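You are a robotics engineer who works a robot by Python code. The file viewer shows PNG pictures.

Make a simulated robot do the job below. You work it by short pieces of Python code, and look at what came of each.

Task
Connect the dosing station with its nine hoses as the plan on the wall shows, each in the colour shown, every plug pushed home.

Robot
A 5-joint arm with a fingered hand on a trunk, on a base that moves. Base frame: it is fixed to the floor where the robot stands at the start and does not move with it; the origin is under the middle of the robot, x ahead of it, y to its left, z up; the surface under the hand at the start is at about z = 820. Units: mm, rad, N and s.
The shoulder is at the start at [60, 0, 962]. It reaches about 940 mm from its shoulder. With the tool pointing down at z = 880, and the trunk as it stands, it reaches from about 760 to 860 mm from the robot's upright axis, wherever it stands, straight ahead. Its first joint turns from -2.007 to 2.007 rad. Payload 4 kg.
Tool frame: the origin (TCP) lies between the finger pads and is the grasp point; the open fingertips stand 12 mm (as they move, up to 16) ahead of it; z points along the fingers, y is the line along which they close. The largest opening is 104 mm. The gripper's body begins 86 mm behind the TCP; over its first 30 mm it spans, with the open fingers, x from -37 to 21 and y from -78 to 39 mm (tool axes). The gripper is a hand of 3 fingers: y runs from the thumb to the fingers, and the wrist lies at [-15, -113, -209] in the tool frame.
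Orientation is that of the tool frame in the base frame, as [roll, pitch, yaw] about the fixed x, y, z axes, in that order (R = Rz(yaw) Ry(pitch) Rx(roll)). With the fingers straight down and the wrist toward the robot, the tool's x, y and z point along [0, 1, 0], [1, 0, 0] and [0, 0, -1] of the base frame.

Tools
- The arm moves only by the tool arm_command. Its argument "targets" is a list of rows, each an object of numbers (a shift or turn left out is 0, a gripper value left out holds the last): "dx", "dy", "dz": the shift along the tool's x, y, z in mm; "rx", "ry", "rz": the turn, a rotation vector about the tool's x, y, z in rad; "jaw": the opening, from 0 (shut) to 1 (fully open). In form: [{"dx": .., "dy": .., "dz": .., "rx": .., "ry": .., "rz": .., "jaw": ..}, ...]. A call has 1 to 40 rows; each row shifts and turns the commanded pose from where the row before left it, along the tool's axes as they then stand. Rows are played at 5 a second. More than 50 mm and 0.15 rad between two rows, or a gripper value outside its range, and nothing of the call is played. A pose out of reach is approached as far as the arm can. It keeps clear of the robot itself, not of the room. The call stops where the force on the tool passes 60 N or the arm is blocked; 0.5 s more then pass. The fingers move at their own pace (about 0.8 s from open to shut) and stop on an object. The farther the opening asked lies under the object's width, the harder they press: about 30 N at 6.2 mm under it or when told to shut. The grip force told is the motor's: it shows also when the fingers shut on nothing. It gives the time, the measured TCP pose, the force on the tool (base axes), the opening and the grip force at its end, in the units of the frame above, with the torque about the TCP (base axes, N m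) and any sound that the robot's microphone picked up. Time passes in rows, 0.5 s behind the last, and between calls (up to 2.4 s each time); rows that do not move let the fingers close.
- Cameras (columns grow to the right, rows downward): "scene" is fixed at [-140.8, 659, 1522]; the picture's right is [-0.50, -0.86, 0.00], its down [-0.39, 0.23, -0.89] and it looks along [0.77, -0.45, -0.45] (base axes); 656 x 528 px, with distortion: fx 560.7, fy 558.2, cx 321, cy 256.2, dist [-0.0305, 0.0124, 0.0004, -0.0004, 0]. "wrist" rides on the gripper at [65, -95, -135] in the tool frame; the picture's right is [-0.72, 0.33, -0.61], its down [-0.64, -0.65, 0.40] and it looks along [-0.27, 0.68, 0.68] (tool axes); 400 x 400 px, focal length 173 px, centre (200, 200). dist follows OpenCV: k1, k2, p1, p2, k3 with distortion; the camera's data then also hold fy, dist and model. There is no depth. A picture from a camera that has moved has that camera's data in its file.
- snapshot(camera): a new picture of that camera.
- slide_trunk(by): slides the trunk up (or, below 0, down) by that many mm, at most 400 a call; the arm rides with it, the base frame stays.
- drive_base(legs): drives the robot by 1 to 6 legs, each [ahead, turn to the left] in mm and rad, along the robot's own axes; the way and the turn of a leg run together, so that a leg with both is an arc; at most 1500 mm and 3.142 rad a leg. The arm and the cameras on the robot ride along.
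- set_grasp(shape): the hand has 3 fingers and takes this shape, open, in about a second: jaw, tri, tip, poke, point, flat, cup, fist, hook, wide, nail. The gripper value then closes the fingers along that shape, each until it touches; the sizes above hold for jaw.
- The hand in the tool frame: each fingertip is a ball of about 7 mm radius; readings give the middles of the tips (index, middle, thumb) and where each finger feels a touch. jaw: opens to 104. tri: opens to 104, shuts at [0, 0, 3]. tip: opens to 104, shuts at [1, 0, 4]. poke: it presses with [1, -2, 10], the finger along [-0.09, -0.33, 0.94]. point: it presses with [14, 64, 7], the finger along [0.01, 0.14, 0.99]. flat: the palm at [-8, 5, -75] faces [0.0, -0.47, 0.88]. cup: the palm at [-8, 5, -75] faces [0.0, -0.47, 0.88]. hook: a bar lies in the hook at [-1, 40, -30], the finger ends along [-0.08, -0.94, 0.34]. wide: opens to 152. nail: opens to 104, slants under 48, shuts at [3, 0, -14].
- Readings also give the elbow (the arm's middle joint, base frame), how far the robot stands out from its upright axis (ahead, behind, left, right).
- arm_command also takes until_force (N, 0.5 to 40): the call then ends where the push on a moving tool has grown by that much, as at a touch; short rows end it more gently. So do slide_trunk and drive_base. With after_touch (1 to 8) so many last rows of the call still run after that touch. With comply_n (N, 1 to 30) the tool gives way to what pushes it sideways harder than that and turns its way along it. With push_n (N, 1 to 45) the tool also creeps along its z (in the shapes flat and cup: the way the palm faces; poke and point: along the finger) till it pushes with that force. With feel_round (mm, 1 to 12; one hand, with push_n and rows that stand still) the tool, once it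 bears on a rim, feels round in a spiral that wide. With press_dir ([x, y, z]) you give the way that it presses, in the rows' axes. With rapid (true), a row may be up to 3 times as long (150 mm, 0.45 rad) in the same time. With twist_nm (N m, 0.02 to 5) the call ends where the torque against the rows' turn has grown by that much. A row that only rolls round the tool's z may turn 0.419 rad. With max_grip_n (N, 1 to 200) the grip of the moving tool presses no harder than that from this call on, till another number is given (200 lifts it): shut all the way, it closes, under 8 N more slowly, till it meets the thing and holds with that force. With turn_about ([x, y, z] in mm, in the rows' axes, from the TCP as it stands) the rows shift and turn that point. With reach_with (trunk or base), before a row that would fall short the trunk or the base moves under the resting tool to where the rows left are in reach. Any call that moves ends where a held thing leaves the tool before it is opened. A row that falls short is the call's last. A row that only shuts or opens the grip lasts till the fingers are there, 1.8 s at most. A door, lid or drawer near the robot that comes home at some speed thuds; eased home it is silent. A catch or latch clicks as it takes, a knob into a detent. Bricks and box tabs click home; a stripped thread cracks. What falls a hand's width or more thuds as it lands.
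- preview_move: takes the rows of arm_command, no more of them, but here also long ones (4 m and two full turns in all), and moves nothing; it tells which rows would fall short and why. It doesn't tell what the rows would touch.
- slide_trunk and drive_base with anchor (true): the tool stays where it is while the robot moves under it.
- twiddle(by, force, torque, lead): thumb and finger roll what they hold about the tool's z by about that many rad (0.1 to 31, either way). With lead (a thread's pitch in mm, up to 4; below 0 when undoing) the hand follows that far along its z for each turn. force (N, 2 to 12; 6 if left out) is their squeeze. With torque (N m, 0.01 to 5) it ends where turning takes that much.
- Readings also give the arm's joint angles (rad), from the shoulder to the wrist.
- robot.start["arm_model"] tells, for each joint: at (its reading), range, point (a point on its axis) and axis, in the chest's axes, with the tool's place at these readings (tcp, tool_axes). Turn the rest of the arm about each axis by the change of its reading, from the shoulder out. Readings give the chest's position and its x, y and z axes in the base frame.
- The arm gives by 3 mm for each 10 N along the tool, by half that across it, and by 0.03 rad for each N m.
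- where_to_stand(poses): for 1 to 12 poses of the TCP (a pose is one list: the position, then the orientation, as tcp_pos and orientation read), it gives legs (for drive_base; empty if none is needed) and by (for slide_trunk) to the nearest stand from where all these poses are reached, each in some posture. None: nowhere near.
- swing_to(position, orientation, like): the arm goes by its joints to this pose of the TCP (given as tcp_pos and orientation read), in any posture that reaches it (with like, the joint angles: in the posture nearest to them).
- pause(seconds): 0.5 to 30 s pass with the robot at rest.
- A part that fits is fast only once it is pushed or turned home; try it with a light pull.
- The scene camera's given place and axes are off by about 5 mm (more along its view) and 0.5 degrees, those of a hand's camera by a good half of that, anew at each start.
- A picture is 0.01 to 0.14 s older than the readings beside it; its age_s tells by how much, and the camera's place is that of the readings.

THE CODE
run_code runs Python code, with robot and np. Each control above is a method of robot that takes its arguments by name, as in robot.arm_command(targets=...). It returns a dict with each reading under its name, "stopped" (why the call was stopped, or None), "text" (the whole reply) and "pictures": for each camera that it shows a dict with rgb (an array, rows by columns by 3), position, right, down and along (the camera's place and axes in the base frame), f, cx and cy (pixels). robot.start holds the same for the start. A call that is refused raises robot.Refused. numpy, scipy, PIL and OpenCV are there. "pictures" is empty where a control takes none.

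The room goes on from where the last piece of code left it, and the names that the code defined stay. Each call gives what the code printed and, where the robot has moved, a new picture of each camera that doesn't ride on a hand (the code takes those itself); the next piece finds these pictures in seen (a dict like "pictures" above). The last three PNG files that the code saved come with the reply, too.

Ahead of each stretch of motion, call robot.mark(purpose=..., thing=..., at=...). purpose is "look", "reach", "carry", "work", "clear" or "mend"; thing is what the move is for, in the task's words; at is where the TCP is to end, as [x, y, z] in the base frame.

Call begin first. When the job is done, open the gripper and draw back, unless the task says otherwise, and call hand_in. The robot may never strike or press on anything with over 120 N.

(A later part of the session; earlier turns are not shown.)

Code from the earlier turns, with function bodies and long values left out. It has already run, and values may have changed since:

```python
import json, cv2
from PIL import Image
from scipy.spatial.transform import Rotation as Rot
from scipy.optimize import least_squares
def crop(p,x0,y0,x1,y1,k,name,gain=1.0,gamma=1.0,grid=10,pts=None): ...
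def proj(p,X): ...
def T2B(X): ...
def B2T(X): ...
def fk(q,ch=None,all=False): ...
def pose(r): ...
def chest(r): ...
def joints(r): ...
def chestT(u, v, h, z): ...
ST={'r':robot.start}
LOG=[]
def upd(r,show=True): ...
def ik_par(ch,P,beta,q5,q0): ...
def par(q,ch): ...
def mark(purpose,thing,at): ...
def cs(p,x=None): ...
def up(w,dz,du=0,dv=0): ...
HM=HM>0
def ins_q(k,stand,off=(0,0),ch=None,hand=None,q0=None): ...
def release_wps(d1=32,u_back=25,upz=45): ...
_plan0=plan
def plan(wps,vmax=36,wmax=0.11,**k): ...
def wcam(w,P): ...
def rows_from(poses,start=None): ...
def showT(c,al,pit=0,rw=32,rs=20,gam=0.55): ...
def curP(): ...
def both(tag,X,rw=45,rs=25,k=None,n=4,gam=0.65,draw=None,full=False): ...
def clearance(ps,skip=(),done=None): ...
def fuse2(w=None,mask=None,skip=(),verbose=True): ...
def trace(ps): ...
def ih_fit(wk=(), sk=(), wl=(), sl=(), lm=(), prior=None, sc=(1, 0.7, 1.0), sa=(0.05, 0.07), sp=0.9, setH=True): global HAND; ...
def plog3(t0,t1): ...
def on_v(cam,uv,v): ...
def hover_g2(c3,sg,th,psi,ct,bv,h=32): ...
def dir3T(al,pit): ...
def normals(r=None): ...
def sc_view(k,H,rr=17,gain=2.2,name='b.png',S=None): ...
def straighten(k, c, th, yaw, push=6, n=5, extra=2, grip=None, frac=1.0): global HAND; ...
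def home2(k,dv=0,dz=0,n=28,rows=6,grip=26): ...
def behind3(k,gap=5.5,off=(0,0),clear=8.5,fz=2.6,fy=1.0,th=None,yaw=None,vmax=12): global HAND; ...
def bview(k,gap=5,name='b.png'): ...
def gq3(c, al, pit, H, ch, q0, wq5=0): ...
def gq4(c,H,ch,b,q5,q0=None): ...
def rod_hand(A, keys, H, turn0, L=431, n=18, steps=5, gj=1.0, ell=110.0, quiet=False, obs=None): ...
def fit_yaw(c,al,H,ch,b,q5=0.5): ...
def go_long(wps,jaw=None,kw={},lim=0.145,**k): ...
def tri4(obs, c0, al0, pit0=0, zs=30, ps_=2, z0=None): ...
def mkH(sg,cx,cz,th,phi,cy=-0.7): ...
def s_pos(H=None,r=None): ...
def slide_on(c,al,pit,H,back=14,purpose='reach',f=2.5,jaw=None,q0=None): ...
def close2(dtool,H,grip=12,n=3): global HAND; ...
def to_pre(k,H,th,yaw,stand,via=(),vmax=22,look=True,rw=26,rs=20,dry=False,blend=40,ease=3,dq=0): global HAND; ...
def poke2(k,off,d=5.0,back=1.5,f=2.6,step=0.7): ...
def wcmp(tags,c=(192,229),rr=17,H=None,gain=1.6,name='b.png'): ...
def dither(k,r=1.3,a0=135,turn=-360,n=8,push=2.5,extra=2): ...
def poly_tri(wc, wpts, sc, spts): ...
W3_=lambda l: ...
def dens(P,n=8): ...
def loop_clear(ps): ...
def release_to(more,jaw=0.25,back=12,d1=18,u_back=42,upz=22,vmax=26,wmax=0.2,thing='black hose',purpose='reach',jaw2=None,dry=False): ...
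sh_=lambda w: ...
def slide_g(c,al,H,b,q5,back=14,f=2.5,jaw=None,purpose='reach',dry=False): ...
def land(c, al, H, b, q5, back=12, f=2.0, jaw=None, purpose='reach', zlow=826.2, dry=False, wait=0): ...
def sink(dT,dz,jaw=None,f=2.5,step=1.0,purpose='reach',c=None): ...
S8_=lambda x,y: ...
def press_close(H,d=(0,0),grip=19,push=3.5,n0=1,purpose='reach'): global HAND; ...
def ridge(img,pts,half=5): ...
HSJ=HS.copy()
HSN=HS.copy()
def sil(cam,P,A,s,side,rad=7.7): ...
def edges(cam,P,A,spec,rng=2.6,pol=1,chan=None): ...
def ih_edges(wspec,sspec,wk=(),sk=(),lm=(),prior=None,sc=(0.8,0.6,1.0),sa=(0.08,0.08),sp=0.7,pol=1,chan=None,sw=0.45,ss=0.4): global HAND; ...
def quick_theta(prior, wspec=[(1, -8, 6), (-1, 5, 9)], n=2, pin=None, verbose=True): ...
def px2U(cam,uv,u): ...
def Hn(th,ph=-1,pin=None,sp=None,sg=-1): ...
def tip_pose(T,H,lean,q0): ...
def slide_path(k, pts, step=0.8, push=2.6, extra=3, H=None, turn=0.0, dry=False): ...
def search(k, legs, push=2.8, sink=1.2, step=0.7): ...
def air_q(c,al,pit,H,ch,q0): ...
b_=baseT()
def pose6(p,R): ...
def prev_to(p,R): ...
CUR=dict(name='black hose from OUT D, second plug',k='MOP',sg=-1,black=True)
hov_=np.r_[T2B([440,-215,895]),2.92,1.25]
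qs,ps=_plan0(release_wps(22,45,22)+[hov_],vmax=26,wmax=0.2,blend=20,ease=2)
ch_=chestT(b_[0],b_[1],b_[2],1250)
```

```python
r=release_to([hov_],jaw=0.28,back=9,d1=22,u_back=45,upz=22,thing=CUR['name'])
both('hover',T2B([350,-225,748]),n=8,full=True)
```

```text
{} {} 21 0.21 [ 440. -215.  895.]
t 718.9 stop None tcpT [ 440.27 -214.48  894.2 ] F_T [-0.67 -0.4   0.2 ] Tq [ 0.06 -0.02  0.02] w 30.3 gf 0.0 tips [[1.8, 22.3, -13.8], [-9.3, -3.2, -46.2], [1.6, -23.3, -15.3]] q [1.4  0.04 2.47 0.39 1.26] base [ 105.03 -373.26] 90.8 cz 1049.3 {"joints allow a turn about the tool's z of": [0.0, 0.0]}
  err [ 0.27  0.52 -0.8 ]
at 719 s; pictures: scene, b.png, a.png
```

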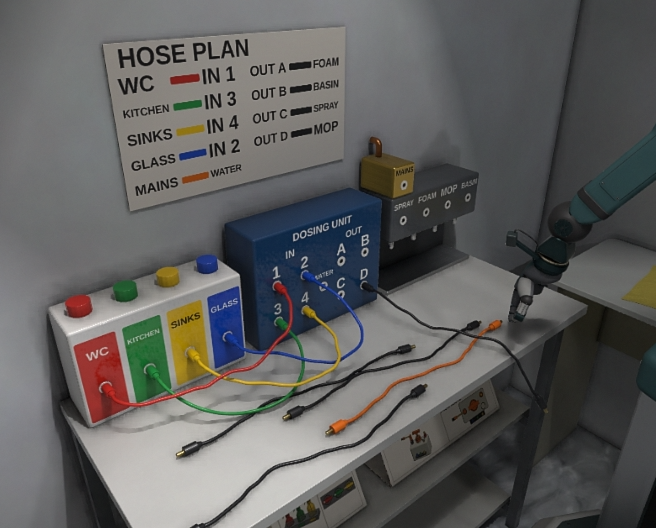

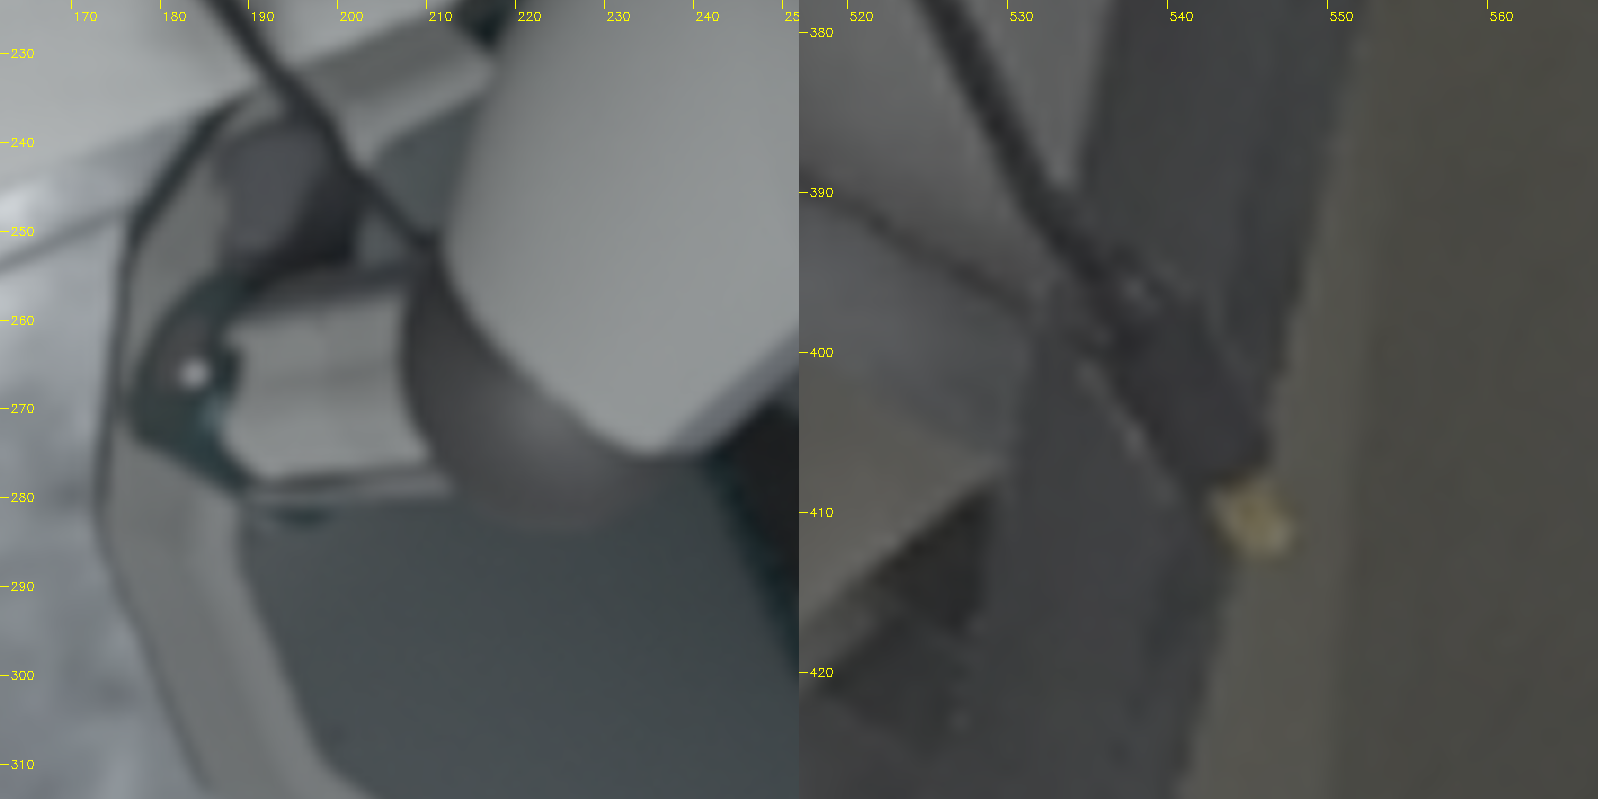

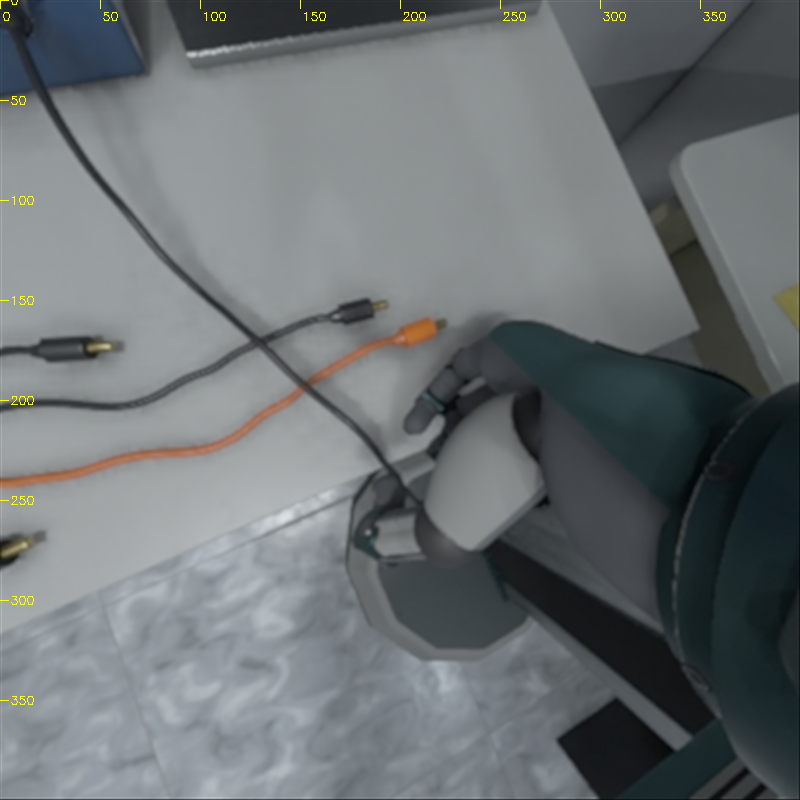

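```python
mark('reach',CUR['name'],pose(ST['r'])[0])
r=upd(robot.set_grasp(shape='jaw')); HS=HSJ
r=upd(robot.slide_trunk(by=200,anchor=True))
both('hover',T2B([350,-225,748]),n=10,rw=35,rs=20,full=True)
```

```text
t 719.8 stop None tcpT [ 440.73 -214.75  894.1 ] F_T [ 0.49  0.53 -1.  ] Tq [ 0.01  0.02 -0.01] w 97.2 gf 0.0 tips [[5.5, 57.7, 3.0], [-11.2, 53.3, 5.2], [1.4, -59.5, 2.1]] q [1.4  0.04 2.47 0.4  1.25] base [ 105.03 -373.26] 90.8 cz 1049.3 {}
t 722.3 stop None tcpT [ 440.88 -214.47  893.3 ] F_T [ 0.55 -0.39 -0.7 ] Tq [-0.02  0.01 -0.01] w 99.1 gf 0.1 tips [[5.4, 58.1, 3.2], [-11.2, 58.7, 4.7], [1.9, -59.0, 2.4]] q [1.4  0.05 2.47 0.39 1.25] base [ 105.03 -373.26] 90.8 cz 1049.3 {'out of reach, approached as far as the arm can': 'row 1'}
at 722 s; pictures: scene, b.png, a.png
```

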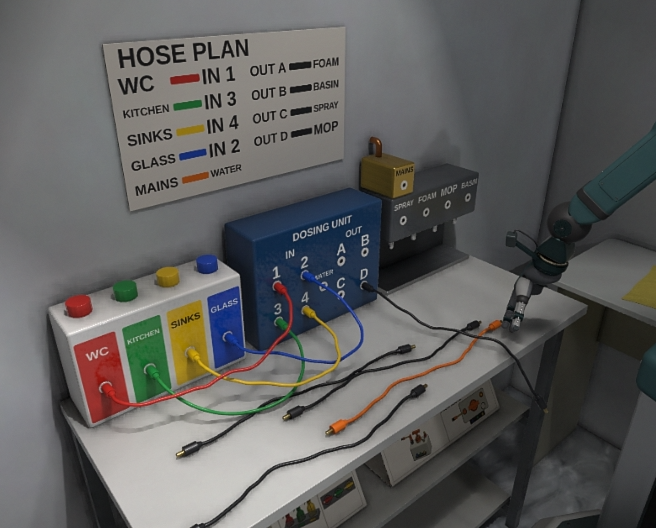

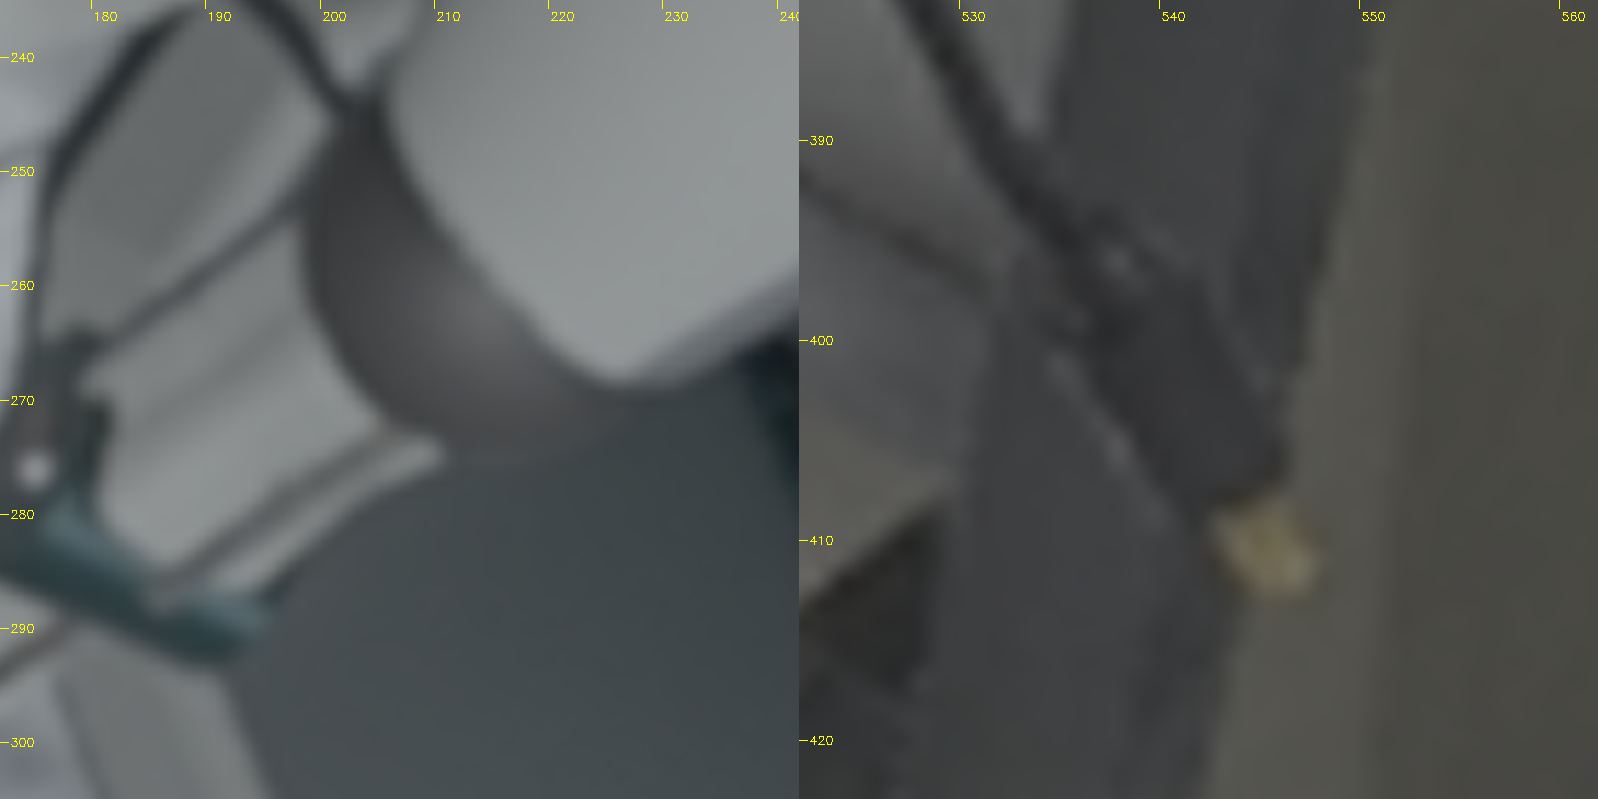

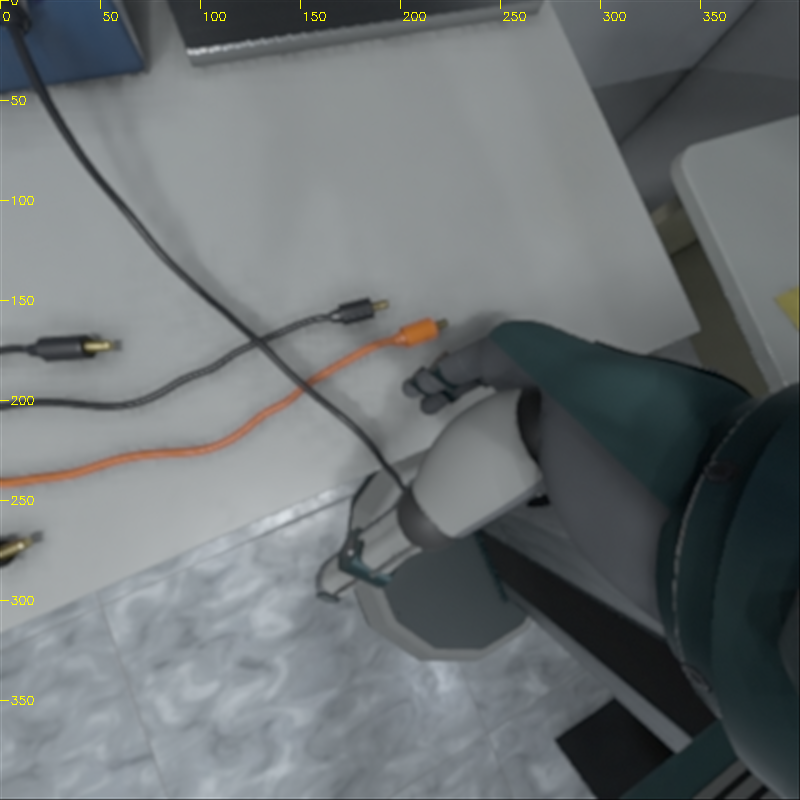

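```python
print(LOG[-1]['text'][-600:])
mark('reach',CUR['name'],pose(ST['r'])[0]+[0,0,190])
r=upd(robot.slide_trunk(by=190))
both('high',T2B([350,-225,748]),n=10,rw=25,rs=20,full=True)
```

```text
rientation: [-2.57, -0.221, 0.661]
force: [0.6, -0.3, -0.7]
wrist_torque: [-0.02, 0.01, -0.01]
width: 99.1
gripper_force: 0.1
shape: jaw
fingertips: [[5.4, 58.1, 3.2], [-11.2, 58.7, 4.7], [1.9, -59.0, 2.4]]
joint angles: [1.403, 0.047, 0.0, 2.47, 0.0, 0.394, 1.255]
elbow: [200.6, -277.9, 1384.9]
out of reach, approached as far as the arm can: row 1
trunk travel left (down, up): [-563.0, 427.0]
robot x, y, heading: [160.9, -352.8, 1.739]
stands out: [286.0, 286.0, 326.0, 384.0]
chest position: [162.7, -355.2, 1049.3]
chest axes: [[-0.1676, 0.9859, 0.0], [-0.9859, -0.1676, 0.0], [0.0, 0.0, 1.0]]
t 725.2 stop None tcpT [ 440.26 -214.58 1082.8 ] F_T [0.05 0.3  0.1 ] Tq [-0.   -0.01 -0.03] w 99.1 gf 0.0 tips [[5.4, 58.1, 3.2], [-11.2, 58.7, 4.7], [1.9, -59.0, 2.4]] q [1.4  0.04 2.47 0.39 1.25] base [ 105.03 -373.26] 90.8 cz 1238.7 {}
at 725 s; pictures: scene, b.png, a.png
```

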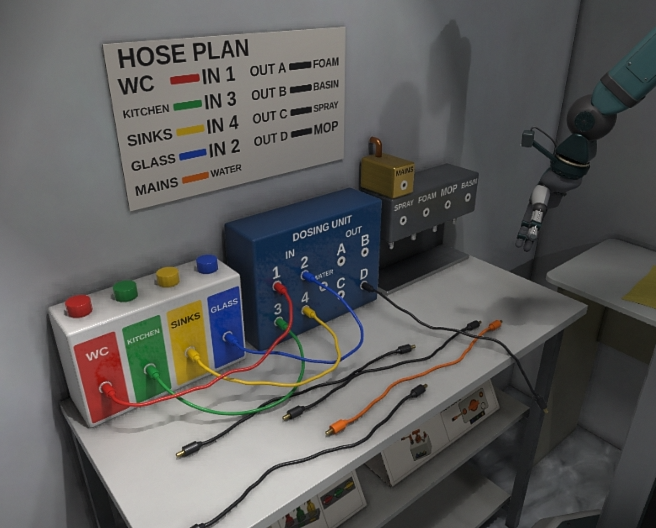

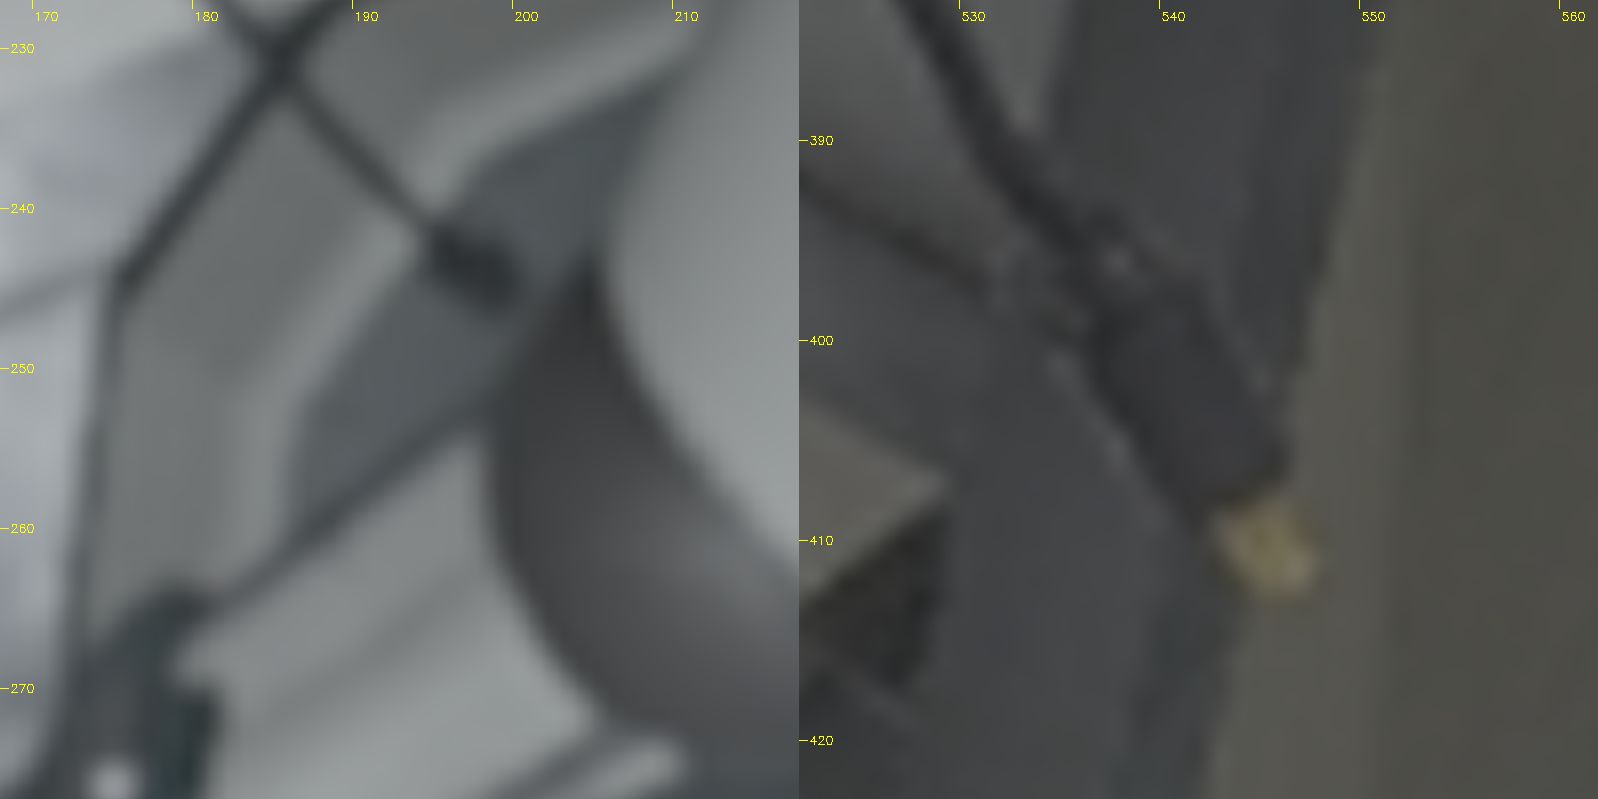

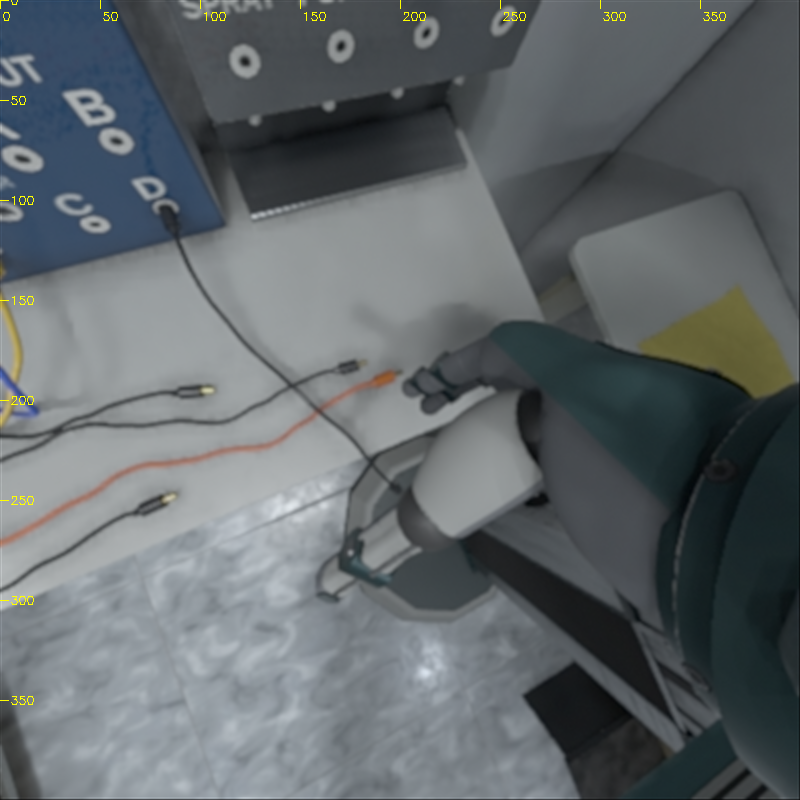

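```python
fuse2(mask=HM); W_=wcam(ST['W'],curP()); S_=cs(ST['S'])
def fit_air(obs,x0,sd=(8,8,8,0.4,0.4)):
    # obs: (cam,s,uv,sigma) points on the axis; s=None: pixel on the axis line
    x0=np.array(x0,float)
    def f(x):
        c=T2B(x[:3]); d=dir3T(np.degrees(x[3]),np.degrees(x[4])); o=[(x-x0)/np.array(sd)/3]
        for cam,s,uv,g in obs:
            if s is None:
                e=proj(cam,np.array([c-d*10,c+d*20])); t=e[1]-e[0]; t/=np.linalg.norm(t); w=np.array(uv)-e[0]; o.append([(t[0]*w[1]-t[1]*w[0])/g])
            else: o.append((proj(cam,c+d*s)[0]-uv)/g)
        return np.concatenate(o)
    s_=least_squares(f,x0); x=s_.x; sg=np.sqrt(np.diag(np.linalg.inv(s_.jac.T@s_.jac))); print('c',x[:3].round(1),'al',np.degrees(x[3]).round(1),'pit',np.degrees(x[4]).round(1),'+-',np.r_[sg[:3],np.degrees(sg[3:])].round(1),'res',s_.fun[5:].round(1))
    return x[:3],np.degrees(x[3]),np.degrees(x[4])
OBS_=[(S_,0,(541.1,402.4),0.6),(S_,17,(545.2,410.2),0.4),(S_,-18,(535.9,395.0),0.7),(W_,-1,(197.8,244.0),0.5),(W_,-19,(194.9,241.9),0.7)]
c_,al_,pit_=fit_air(OBS_,[350,-225,748,np.radians(-175),np.radians(-45)])
showT(c_,al_,pit_,rw=16,rs=18)
```

```text
fuse ['B', 'C', 'SPRAY', 'FOAM', 'MOP', 'D'] shift [ 0.57 -0.36 -0.11] res/sg [ 0.2 -0.4  0.5  0.3  0.5 -0.9 -0.9  0.1 -0.5  0.1  0.5  0.5] vs reading [-0.17 -0.79 -0.53] [('D', [0.7, 0.5], 3.5)]
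c [ 362.  -248.3  726.1] al -169.1 pit -46.9 +- [0.7 1.3 1.5 6.9 3.6] res [-0.6  0.7 -0.  -0.9  0.2  0.6 -0.6  0.8  1.5 -0.5]
at 725 s; pictures: b.png
```

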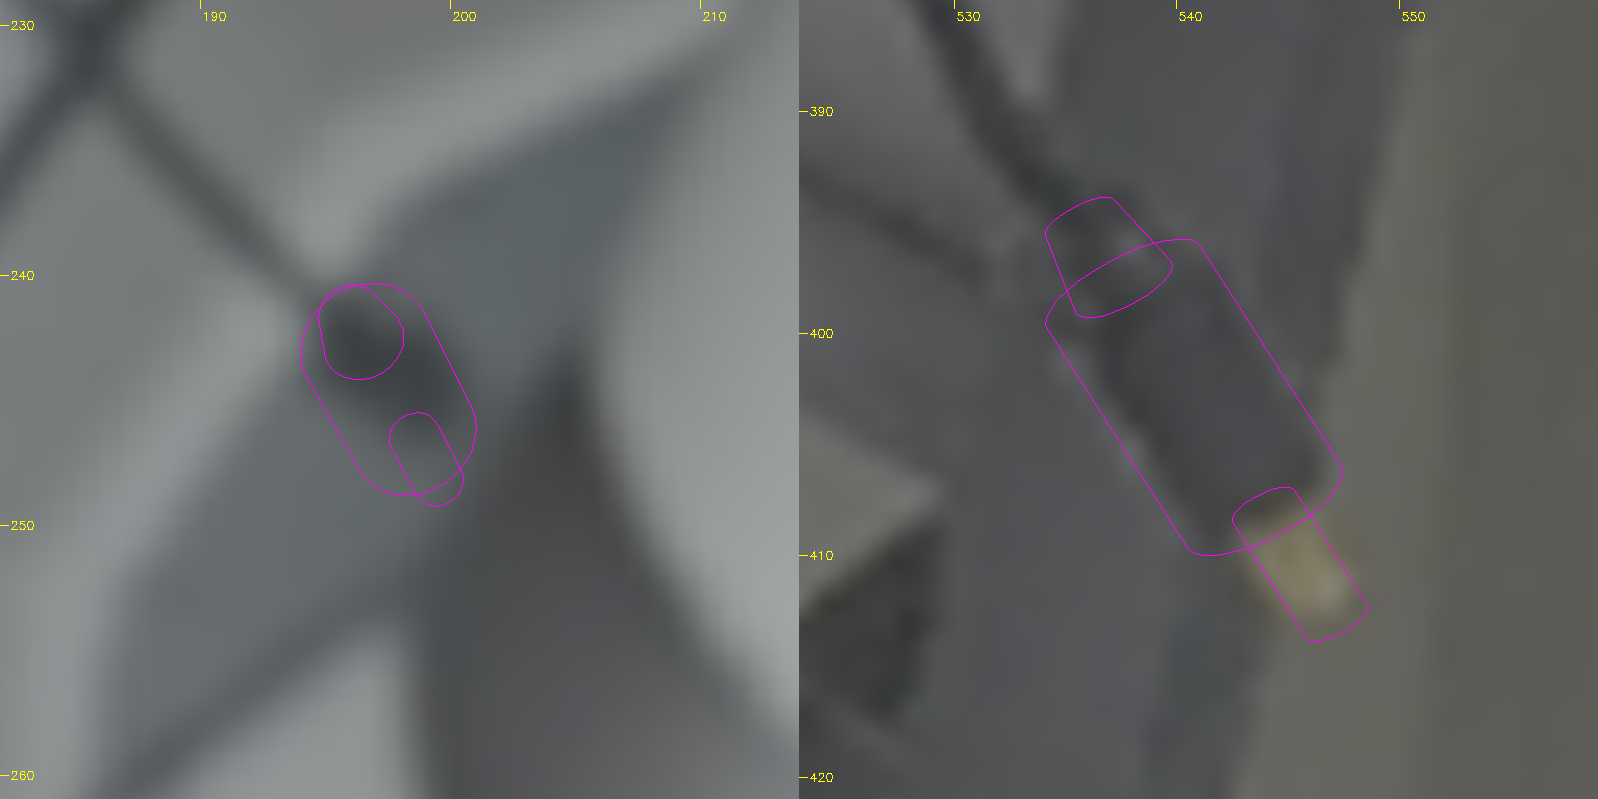

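```python
OBS_=[(S_,0,(541.1,402.4),0.6),(S_,17,(545.2,410.2),0.4),(S_,-18,(535.9,395.0),0.7),(W_,0,(197.9,244.1),0.5),(W_,-18,(195.2,242.0),0.5),(W_,11,(199.4,245.2),0.4)]
c_,al_,pit_=fit_air(OBS_,[350,-225,748,np.radians(-175),np.radians(-45)])
ch=chest(ST['r'])
for th_ in (12,16,20,25):
    H_=mkH(-1,-3,3,th_,0); q,e=air_q(c_,al_,pit_,H_,ch,[1.5,1.3,2.3,-1.0,1.2]); p_,R_=fk(q,ch); g=par(q,ch); g1=g+np.r_[-R_[:,2]*55,0,0]
    q1_,e1_=ik_par(ch,g1[:3],g1[3],g1[4],q)
    print(th_,q.round(2),round(e,2),'b',g[3].round(2),'wrist',B2T(p_+R_@[-15,-113,-209]).round(0),'pre',q1_.round(2),B2T(g1[:3]).round(0))
    try:
        qs,ps=plan([up(g1,60,10),g1,g],vmax=30); print(robot.preview_move(targets=rows_from(ps))['text'][:300])
    except AssertionError as ex: print('no',ex)
```

```text
c [ 362.6 -249.9  724.4] al -160.3 pit -49.0 +- [0.5 0.8 1.  4.5 2.5] res [-0.6  1.  -0.  -1.6  0.2  1.5 -0.   0.   1.6 -0.5 -1.   0.7]
12 [ 1.48  1.63  2.3  -1.5   1.28] 0.0 b 2.44 wrist [ 214. -305.  905.] pre [ 1.62  1.59  2.45 -1.6   1.28] [ 346. -285.  768.]
no ('unreachable', array([ 455.35, -159.4 , 1038.23,    2.83,    1.26]), array([1.43, 0.12, 2.61, 0.1 , 1.26]), np.float64(2.5579538487363607e-13))
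16 [ 1.48  1.58  2.32 -1.41  1.24] 0.0 b 2.5 wrist [ 226. -304.  914.] pre [ 1.61  1.52  2.47 -1.49  1.24] [ 350. -284.  770.]
no ('unreachable', array([ 455.88, -159.2 , 1038.37,    2.84,    1.25]), array([1.43, 0.13, 2.6 , 0.11, 1.25]), np.float64(2.4116620165382783e-13))
20 [ 1.48  1.54  2.33 -1.31  1.19] 0.0 b 2.55 wrist [ 238. -302.  923.] pre [ 1.61  1.45  2.48 -1.38  1.19] [ 354. -283.  771.]
no ('unreachable', array([ 456.44, -158.97, 1038.47,    2.85,    1.24]), array([1.43, 0.13, 2.59, 0.13, 1.24]), np.float64(1.4210854715202004e-13))
25 [ 1.48  1.48  2.34 -1.19  1.13] 0.0 b 2.62 wrist [ 254. -301.  932.] pre [ 1.6   1.37  2.49 -1.23  1.13] [ 358. -281.  773.]
no ('unreachable', array([ 457.18, -158.65, 1038.55,    2.86,    1.23]), array([1.43, 0.13, 2.58, 0.15, 1.23]), np.float64(3.06111178766429e-13))
at 725 s; pictures: none, as the robot has not moved
```

```python
for th_ in (14,18,22):
    H_=mkH(-1,-3,3,th_,0); q,e=air_q(c_,al_,pit_,H_,ch,[1.5,1.3,2.3,-1.0,1.2]); p_,R_=fk(q,ch); g=par(q,ch); g1=g+np.r_[-R_[:,2]*50,0,0]
    w1=np.r_[T2B([432,-250,905]),2.85,1.22]; w2=np.r_[T2B([378,-275,815]),(g[3]+2.75)/2,g[4]]
    try:
        qs,ps=plan([w1,w2,g1,g],vmax=30); print(th_,len(qs),np.max(np.array(qs)[:,2]).round(2),robot.preview_move(targets=rows_from(ps))['text'][:420])
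    except AssertionError as ex: print('no',ex)
print(B2T(R_.T).round(2))
def table_clear(ps):
    best=(999,)
    for j,(p,R) in enumerate(ps):
        X=B2T(p+HS[:,:3]@R.T); d=np.linalg.norm(np.maximum(0,np.maximum(np.array([428,-537,795])-X,X-np.array([890,543,819.8]))),axis=1)-HS[:,3]; i=int(d.argmin())
        if d[i]<best[0]: best=(round(float(d[i]),1),i,j)
    return best
print(table_clear(ps))
```

```text
no ('unreachable', array([ 444.7 , -194.58,  867.84,    2.75,    1.24]), array([ 1.53,  0.85,  2.58, -0.68,  1.24]), np.float64(2.898457019905882e-13))
no ('unreachable', array([ 445.26, -194.21,  868.85,    2.76,    1.22]), array([ 1.53,  0.83,  2.57, -0.64,  1.22]), np.float64(2.3437142008433856e-13))
no ('unreachable', array([ 432.46, -202.72,  845.58,    2.73,    1.18]), array([ 1.55,  0.96,  2.57, -0.81,  1.18]), np.float64(3.82374993451825e-13))
[[ 0.73  0.47  0.49]
 [ 0.66 -0.67 -0.34]
 [ 0.17  0.57 -0.8 ]]
(35.6, 0, 0)
at 725 s; pictures: none, as the robot has not moved
```

```python
def jplan(qws,vmax=30,wmax=0.11,ease=3,ch=None):
    # joint-space path through the given joint waypoints, rows evenly spaced in tool travel
    ch=ch or chest(ST['r']); Q=np.array([joints(ST['r'])]+list(qws)); from scipy.interpolate import PchipInterpolator
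    P_=[fk(q,ch) for q in Q]; L=np.r_[0,np.cumsum([max(np.linalg.norm(a[0]-b[0]),Rot.from_matrix(a[1].T@b[1]).magnitude()*vmax/wmax) for a,b in zip(P_[:-1],P_[1:])])]
    f=PchipInterpolator(L,Q) if len(Q)>2 else (lambda s:Q[0]+np.outer(s,(Q[1]-Q[0])/L[-1])); ss=np.linspace(0,L[-1],200); qq=f(ss); pp=[fk(q,ch) for q in qq]
    A=np.r_[0,np.cumsum([max(np.linalg.norm(a[0]-b[0]),Rot.from_matrix(a[1].T@b[1]).magnitude()*vmax/wmax)+1e-9 for a,b in zip(pp[:-1],pp[1:])])]; n=1
    while True:
        k=np.arange(n)+0.5; v=np.minimum(1,np.minimum(k,n-k)/ease+0.05)
        if v.sum()*vmax>=A[-1]: break
        n+=1
    qs=f(np.interp(np.cumsum(v)/v.sum()*A[-1],A,ss)); return list(qs),[fk(q,ch) for q in qs]
for th_ in (14,18,22):
    H_=mkH(-1,-3,3,th_,0); q,e=air_q(c_,al_,pit_,H_,ch,[1.5,1.3,2.3,-1.0,1.2]); p_,R_=fk(q,ch); g=par(q,ch); g1=g+np.r_[-R_[:,2]*45,0,0]; q1_=ik_par(ch,g1[:3],g1[3],g1[4],q)[0]
    qs,ps=jplan([q1_,q]); print(th_,len(qs),q1_.round(2),table_clear(ps),robot.preview_move(targets=rows_from(ps))['text'][:420])
print([B2T(p).round(0).tolist() for p,R in ps])
```

```text
14 19 [ 1.59  1.56  2.43 -1.53  1.26] (-9.0, 3, 11) every row is in reach
fingertips at the last pose, as now bent (base frame): [[446.0, -222.0, 712.0], [435.0, -229.0, 701.0], [355.0, -155.0, 747.0]]
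18 19 [ 1.59  1.5   2.45 -1.42  1.21] (-9.1, 5, 12) every row is in reach
fingertips at the last pose, as now bent (base frame): [[446.0, -220.0, 710.0], [435.0, -229.0, 700.0], [355.0, -155.0, 747.0]]
22 19 [ 1.58  1.43  2.46 -1.31  1.17] (-10.0, 5, 12) every row is in reach
fingertips at the last pose, as now bent (base frame): [[447.0, -219.0, 709.0], [436.0, -228.0, 700.0], [355.0, -156.0, 748.0]]
[[444.0, -216.0, 1078.0], [455.0, -218.0, 1067.0], [470.0, -222.0, 1047.0], [486.0, -228.0, 1024.0], [499.0, -235.0, 1000.0], [508.0, -243.0, 974.0], [512.0, -251.0, 947.0], [509.0, -258.0, 920.0], [501.0, -264.0, 893.0], [487.0, -269.0, 869.0], [469.0, -273.0, 847.0], [448.0, -275.0, 827.0], [426.0, -276.0, 809.0], [403.0, -276.0, 793.0], [379.0, -276.0, 777.0], [355.0, -276.0, 763.0], [356.0, -264.0, 743.0], [363.0, -255.0, 732.0], [365.0, -251.0, 728.0]]
at 725 s; pictures: scene
```

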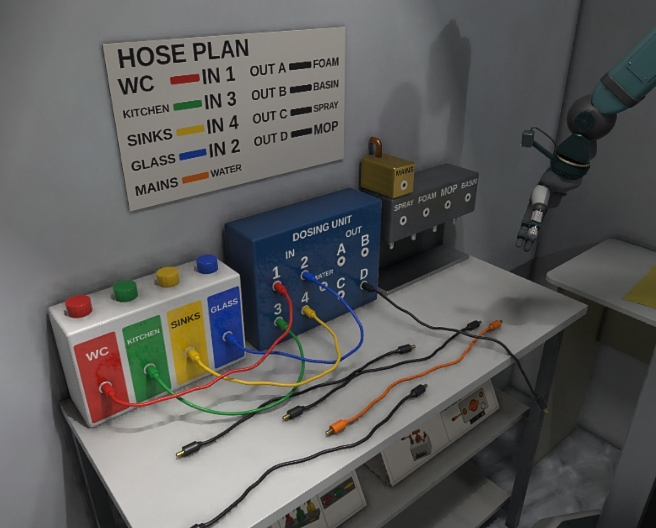

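```python
H_=mkH(-1,-3,3,18,0); q,e=air_q(c_,al_,pit_,H_,ch,[1.5,1.3,2.3,-1.0,1.2]); p_,R_=fk(q,ch); g=par(q,ch); g1=g+np.r_[-R_[:,2]*40,0,0]
wp_=[np.r_[T2B([425,-245,960]),3.04,1.22],np.r_[T2B([385,-272,850]),3.1,1.2],np.r_[T2B([362,-280,790]),2.85,1.2],g1]
qs,ps=plan(wp_,vmax=32,blend=30); print(len(qs),np.array(qs)[:,2].round(2),table_clear(ps),robot.preview_move(targets=rows_from(ps))['text'][:120])
hose_=np.array([np.array([428,-219,823])*(1-t)+np.array([374,-245,738])*t+np.array([-8,0,6])*np.sin(np.pi*t) for t in np.linspace(0,1,15)])
for p,R in ps[8:]:
    tips=B2T(p+np.array([[6,28,3],[-11,28,4],[0,-28,2],[3,-40,-20]])@R.T); print(B2T(p).round(0),np.linalg.norm(tips[:,None]-hose_[None],axis=2).min(1).round(0))
```

```text
16 [2.47 2.48 2.48 2.48 2.47 2.46 2.47 2.46 2.45 2.47 2.49 2.5  2.49 2.47 2.45 2.44] (19.5, 4, 9) every row is in reach
fingertips at the last pose, as now bent (base frame): [[438.0, -249.0, 741.0], [426.0, -257.0, 73
[ 388. -269.  860.] [70. 77. 76. 95.]
[ 378. -274.  831.] [65. 71. 63. 81.]
[ 368. -278.  806.] [61. 67. 54. 72.]
[ 362. -278.  788.] [58. 63. 50. 67.]
[ 359. -277.  776.] [54. 59. 46. 64.]
[ 357. -276.  767.] [51. 55. 44. 63.]
[ 356. -275.  761.] [49. 53. 43. 62.]
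[ 355. -275.  759.] [48. 53. 43. 62.]
at 725 s; pictures: scene
```

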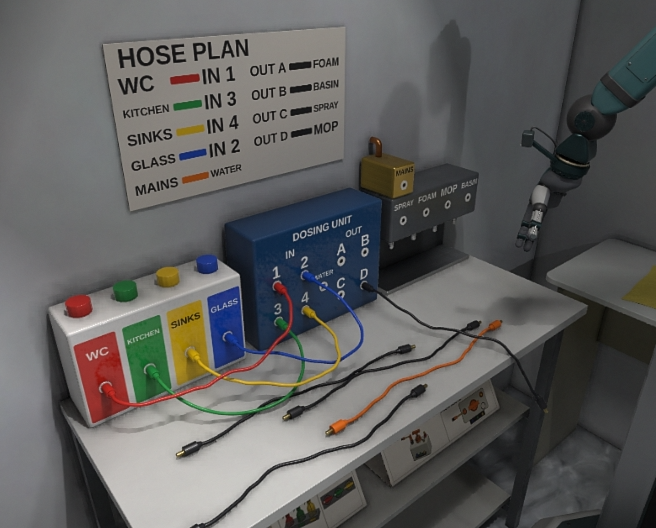

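```python
wp_=[np.r_[T2B([420,-245,960]),3.06,1.22],np.r_[T2B([380,-272,850]),3.12,1.2],np.r_[T2B([359,-280,790]),2.87,1.2],g1]
mark('reach',CUR['name'],g[:3]); r=go_long(wp_,jaw=0.34,vmax=32,wmax=0.11,blend=30)
both('pre air',T2B(c_),n=12,rw=25,rs=20,full=True); showT(c_,al_,pit_,rw=24,rs=20)
```

```text
16 {}
t 728.7 stop None tcpT [ 354.71 -271.66  760.3 ] F_T [ 0.3  -0.65  0.4 ] Tq [0.04 0.01 0.  ] w 36.6 gf 0.0 tips [[5.6, 25.2, 3.2], [-12.1, 24.4, 3.7], [0.1, -24.4, 2.7]] q [ 1.57  1.5   2.44 -1.41  1.22] base [ 105.03 -373.26] 90.8 cz 1238.7 {"joints allow a turn about the tool's z of": [0.0, 0.0]}
  err [-0.46  2.87  1.32]
at 729 s; pictures: scene, a.png, b.png
```

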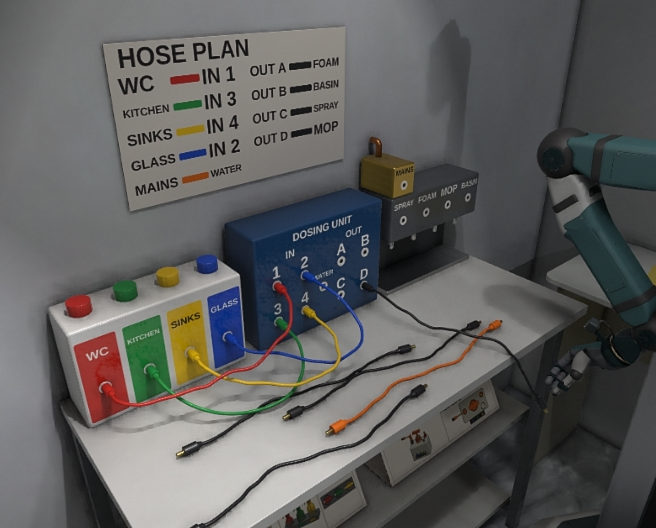

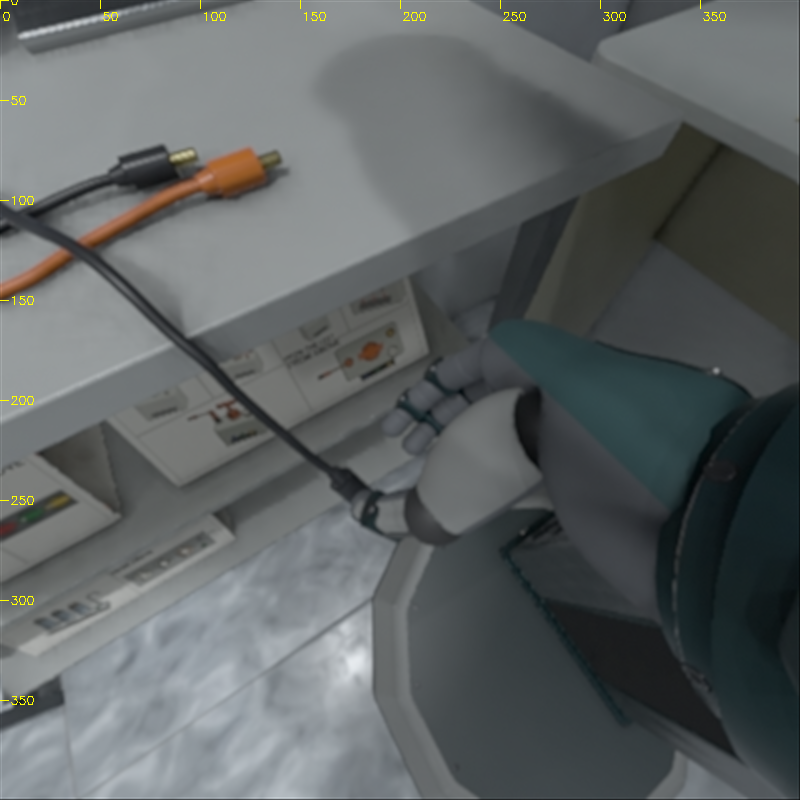

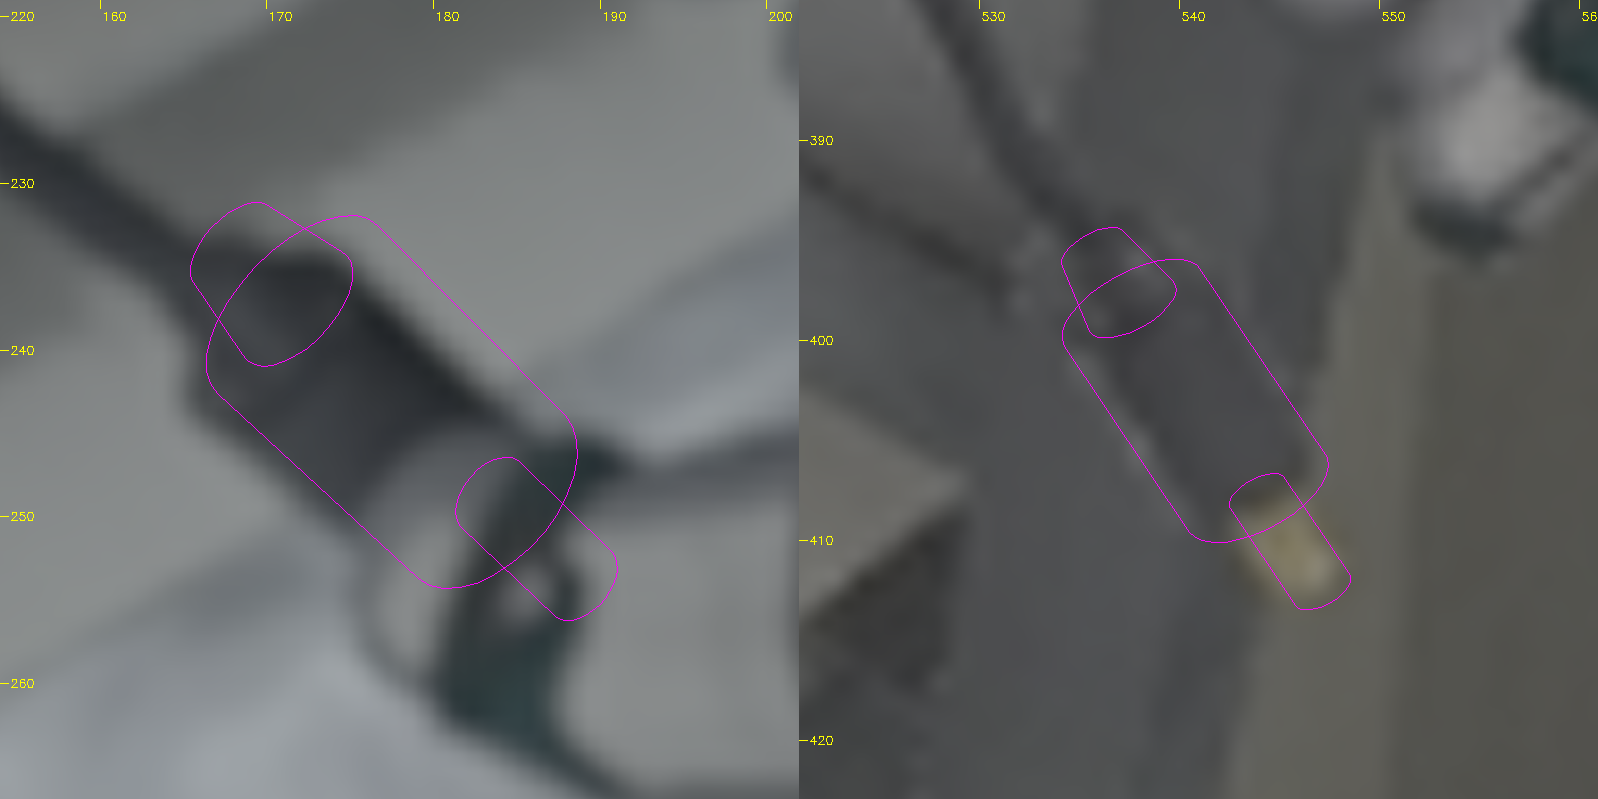

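```python
W2_=wcam(ST['W'],curP()); S_=cs(ST['S'])
E_=edges(W2_,T2B(c_+[0,0,0]),dir3T(al_,pit_),[(1,-8,4),(-1,-8,2)],rng=3.5)
print([(e[0],float(e[1]),e[2].round(1).tolist(),round(float(e[3]),2),round(float(e[4]),1)) for e in E_])
def fit_air2(obs,eds,x0,sd=(8,8,8,0.4,0.4)):
    x0=np.array(x0,float)
    def dist(cam,P,A,side,uv,rad):
        e0,e1=sil(cam,P,A,-10,side,rad),sil(cam,P,A,10,side,rad); d=(e1-e0)/np.linalg.norm(e1-e0); w=uv-e0; return d[0]*w[1]-d[1]*w[0]
    def f(x):
        c=T2B(x[:3]); d=dir3T(np.degrees(x[3]),np.degrees(x[4])); o=[(x[:5]-x0)/np.array(sd),[x[5]/0.4]]
        o+=[(proj(cam,c+d*s)[0]-uv)/g for cam,s,uv,g in obs]+[[dist(cam,c,d,e[0],e[2],7.6+x[5])/g for cam,E,g in eds for e in E]]
        return np.concatenate(o)
    s_=least_squares(f,np.r_[x0,0],loss='soft_l1'); x=s_.x; sg=np.sqrt(np.diag(np.linalg.inv(s_.jac.T@s_.jac))); print('c',x[:3].round(1),'al',np.degrees(x[3]).round(1),'pit',np.degrees(x[4]).round(1),'+-',np.r_[sg[:3],np.degrees(sg[3:5])].round(1),'res',s_.fun[5:].round(1))
    return x[:3],np.degrees(x[3]),np.degrees(x[4])
c2_,al2_,pit2_=fit_air2([(S_,0,(541.1,402.4),0.7),(S_,17,(545.4,410.3),0.5),(S_,-18,(535.9,395.0),0.9),(W_,0,(197.9,244.1),1.0),(W2_,-11,(170.0,239.0),0.8)],[(W2_,E_,0.3)],[*c_,np.radians(al_),np.radians(pit_)])
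showT(c2_,al2_,pit2_,rw=24,rs=20)
p_,R_=curP(); print('in tool',R_.T@(T2B(c2_)-p_),R_.T@dir3T(al2_,pit2_))
o_=crop(ST['S'],530,355,590,420,14,None,gamma=0.55)
for t in ST['r']['fingertips']:
    X=p_+R_@np.array(t); u=proj(S_,X)[0]; rr=7*S_['f']/np.linalg.norm(X-S_['position']); cv2.circle(o_,tuple(((u-[530,355])*14).round().astype(int)),int(rr*14*1.08),(0,255,0),1)
Image.fromarray(o_).save('a.png')
```

```text
[(1, -8.0, [176.7, 236.1], -2.21, 31.7), (1, -6.0, [177.7, 237.0], -2.14, 32.8), (1, -4.0, [178.7, 238.0], -2.1, 34.0), (1, -2.0, [179.7, 238.9], -2.1, 34.2), (1, 0.0, [180.7, 239.9], -2.04, 34.1), (1, 2.0, [181.6, 240.7], -1.95, 33.5), (1, 4.0, [182.6, 241.6], -1.91, 33.1), (-1, -8.0, [167.8, 245.7], 2.07, 30.4), (-1, -6.0, [168.9, 246.6], 1.97, 29.2), (-1, -4.0, [169.9, 247.5], 1.94, 28.6), (-1, -2.0, [171.0, 248.4], 1.87, 27.4), (-1, 0.0, [172.0, 249.3], 1.81, 23.9), (-1, 2.0, [173.1, 250.1], 1.69, 24.1)]
c [ 361.7 -247.7  726.9] al -158.7 pit -48.3 +- [0.6 0.2 1.6 2.3 3.4] res [-0.3 -0.5  0.5 -0.1 -2.1  0.   1.  -0.4  0.7  0.5  0.1  0.1 -0.  -0.   0.1  0.1 -0.1 -0.1  0.2  0.   0.1 -0.  -0.1 -0.3]
in tool [-4.19 -2.64 41.44] [-0.96  0.07  0.27]
at 729 s; pictures: b.png, a.png
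```

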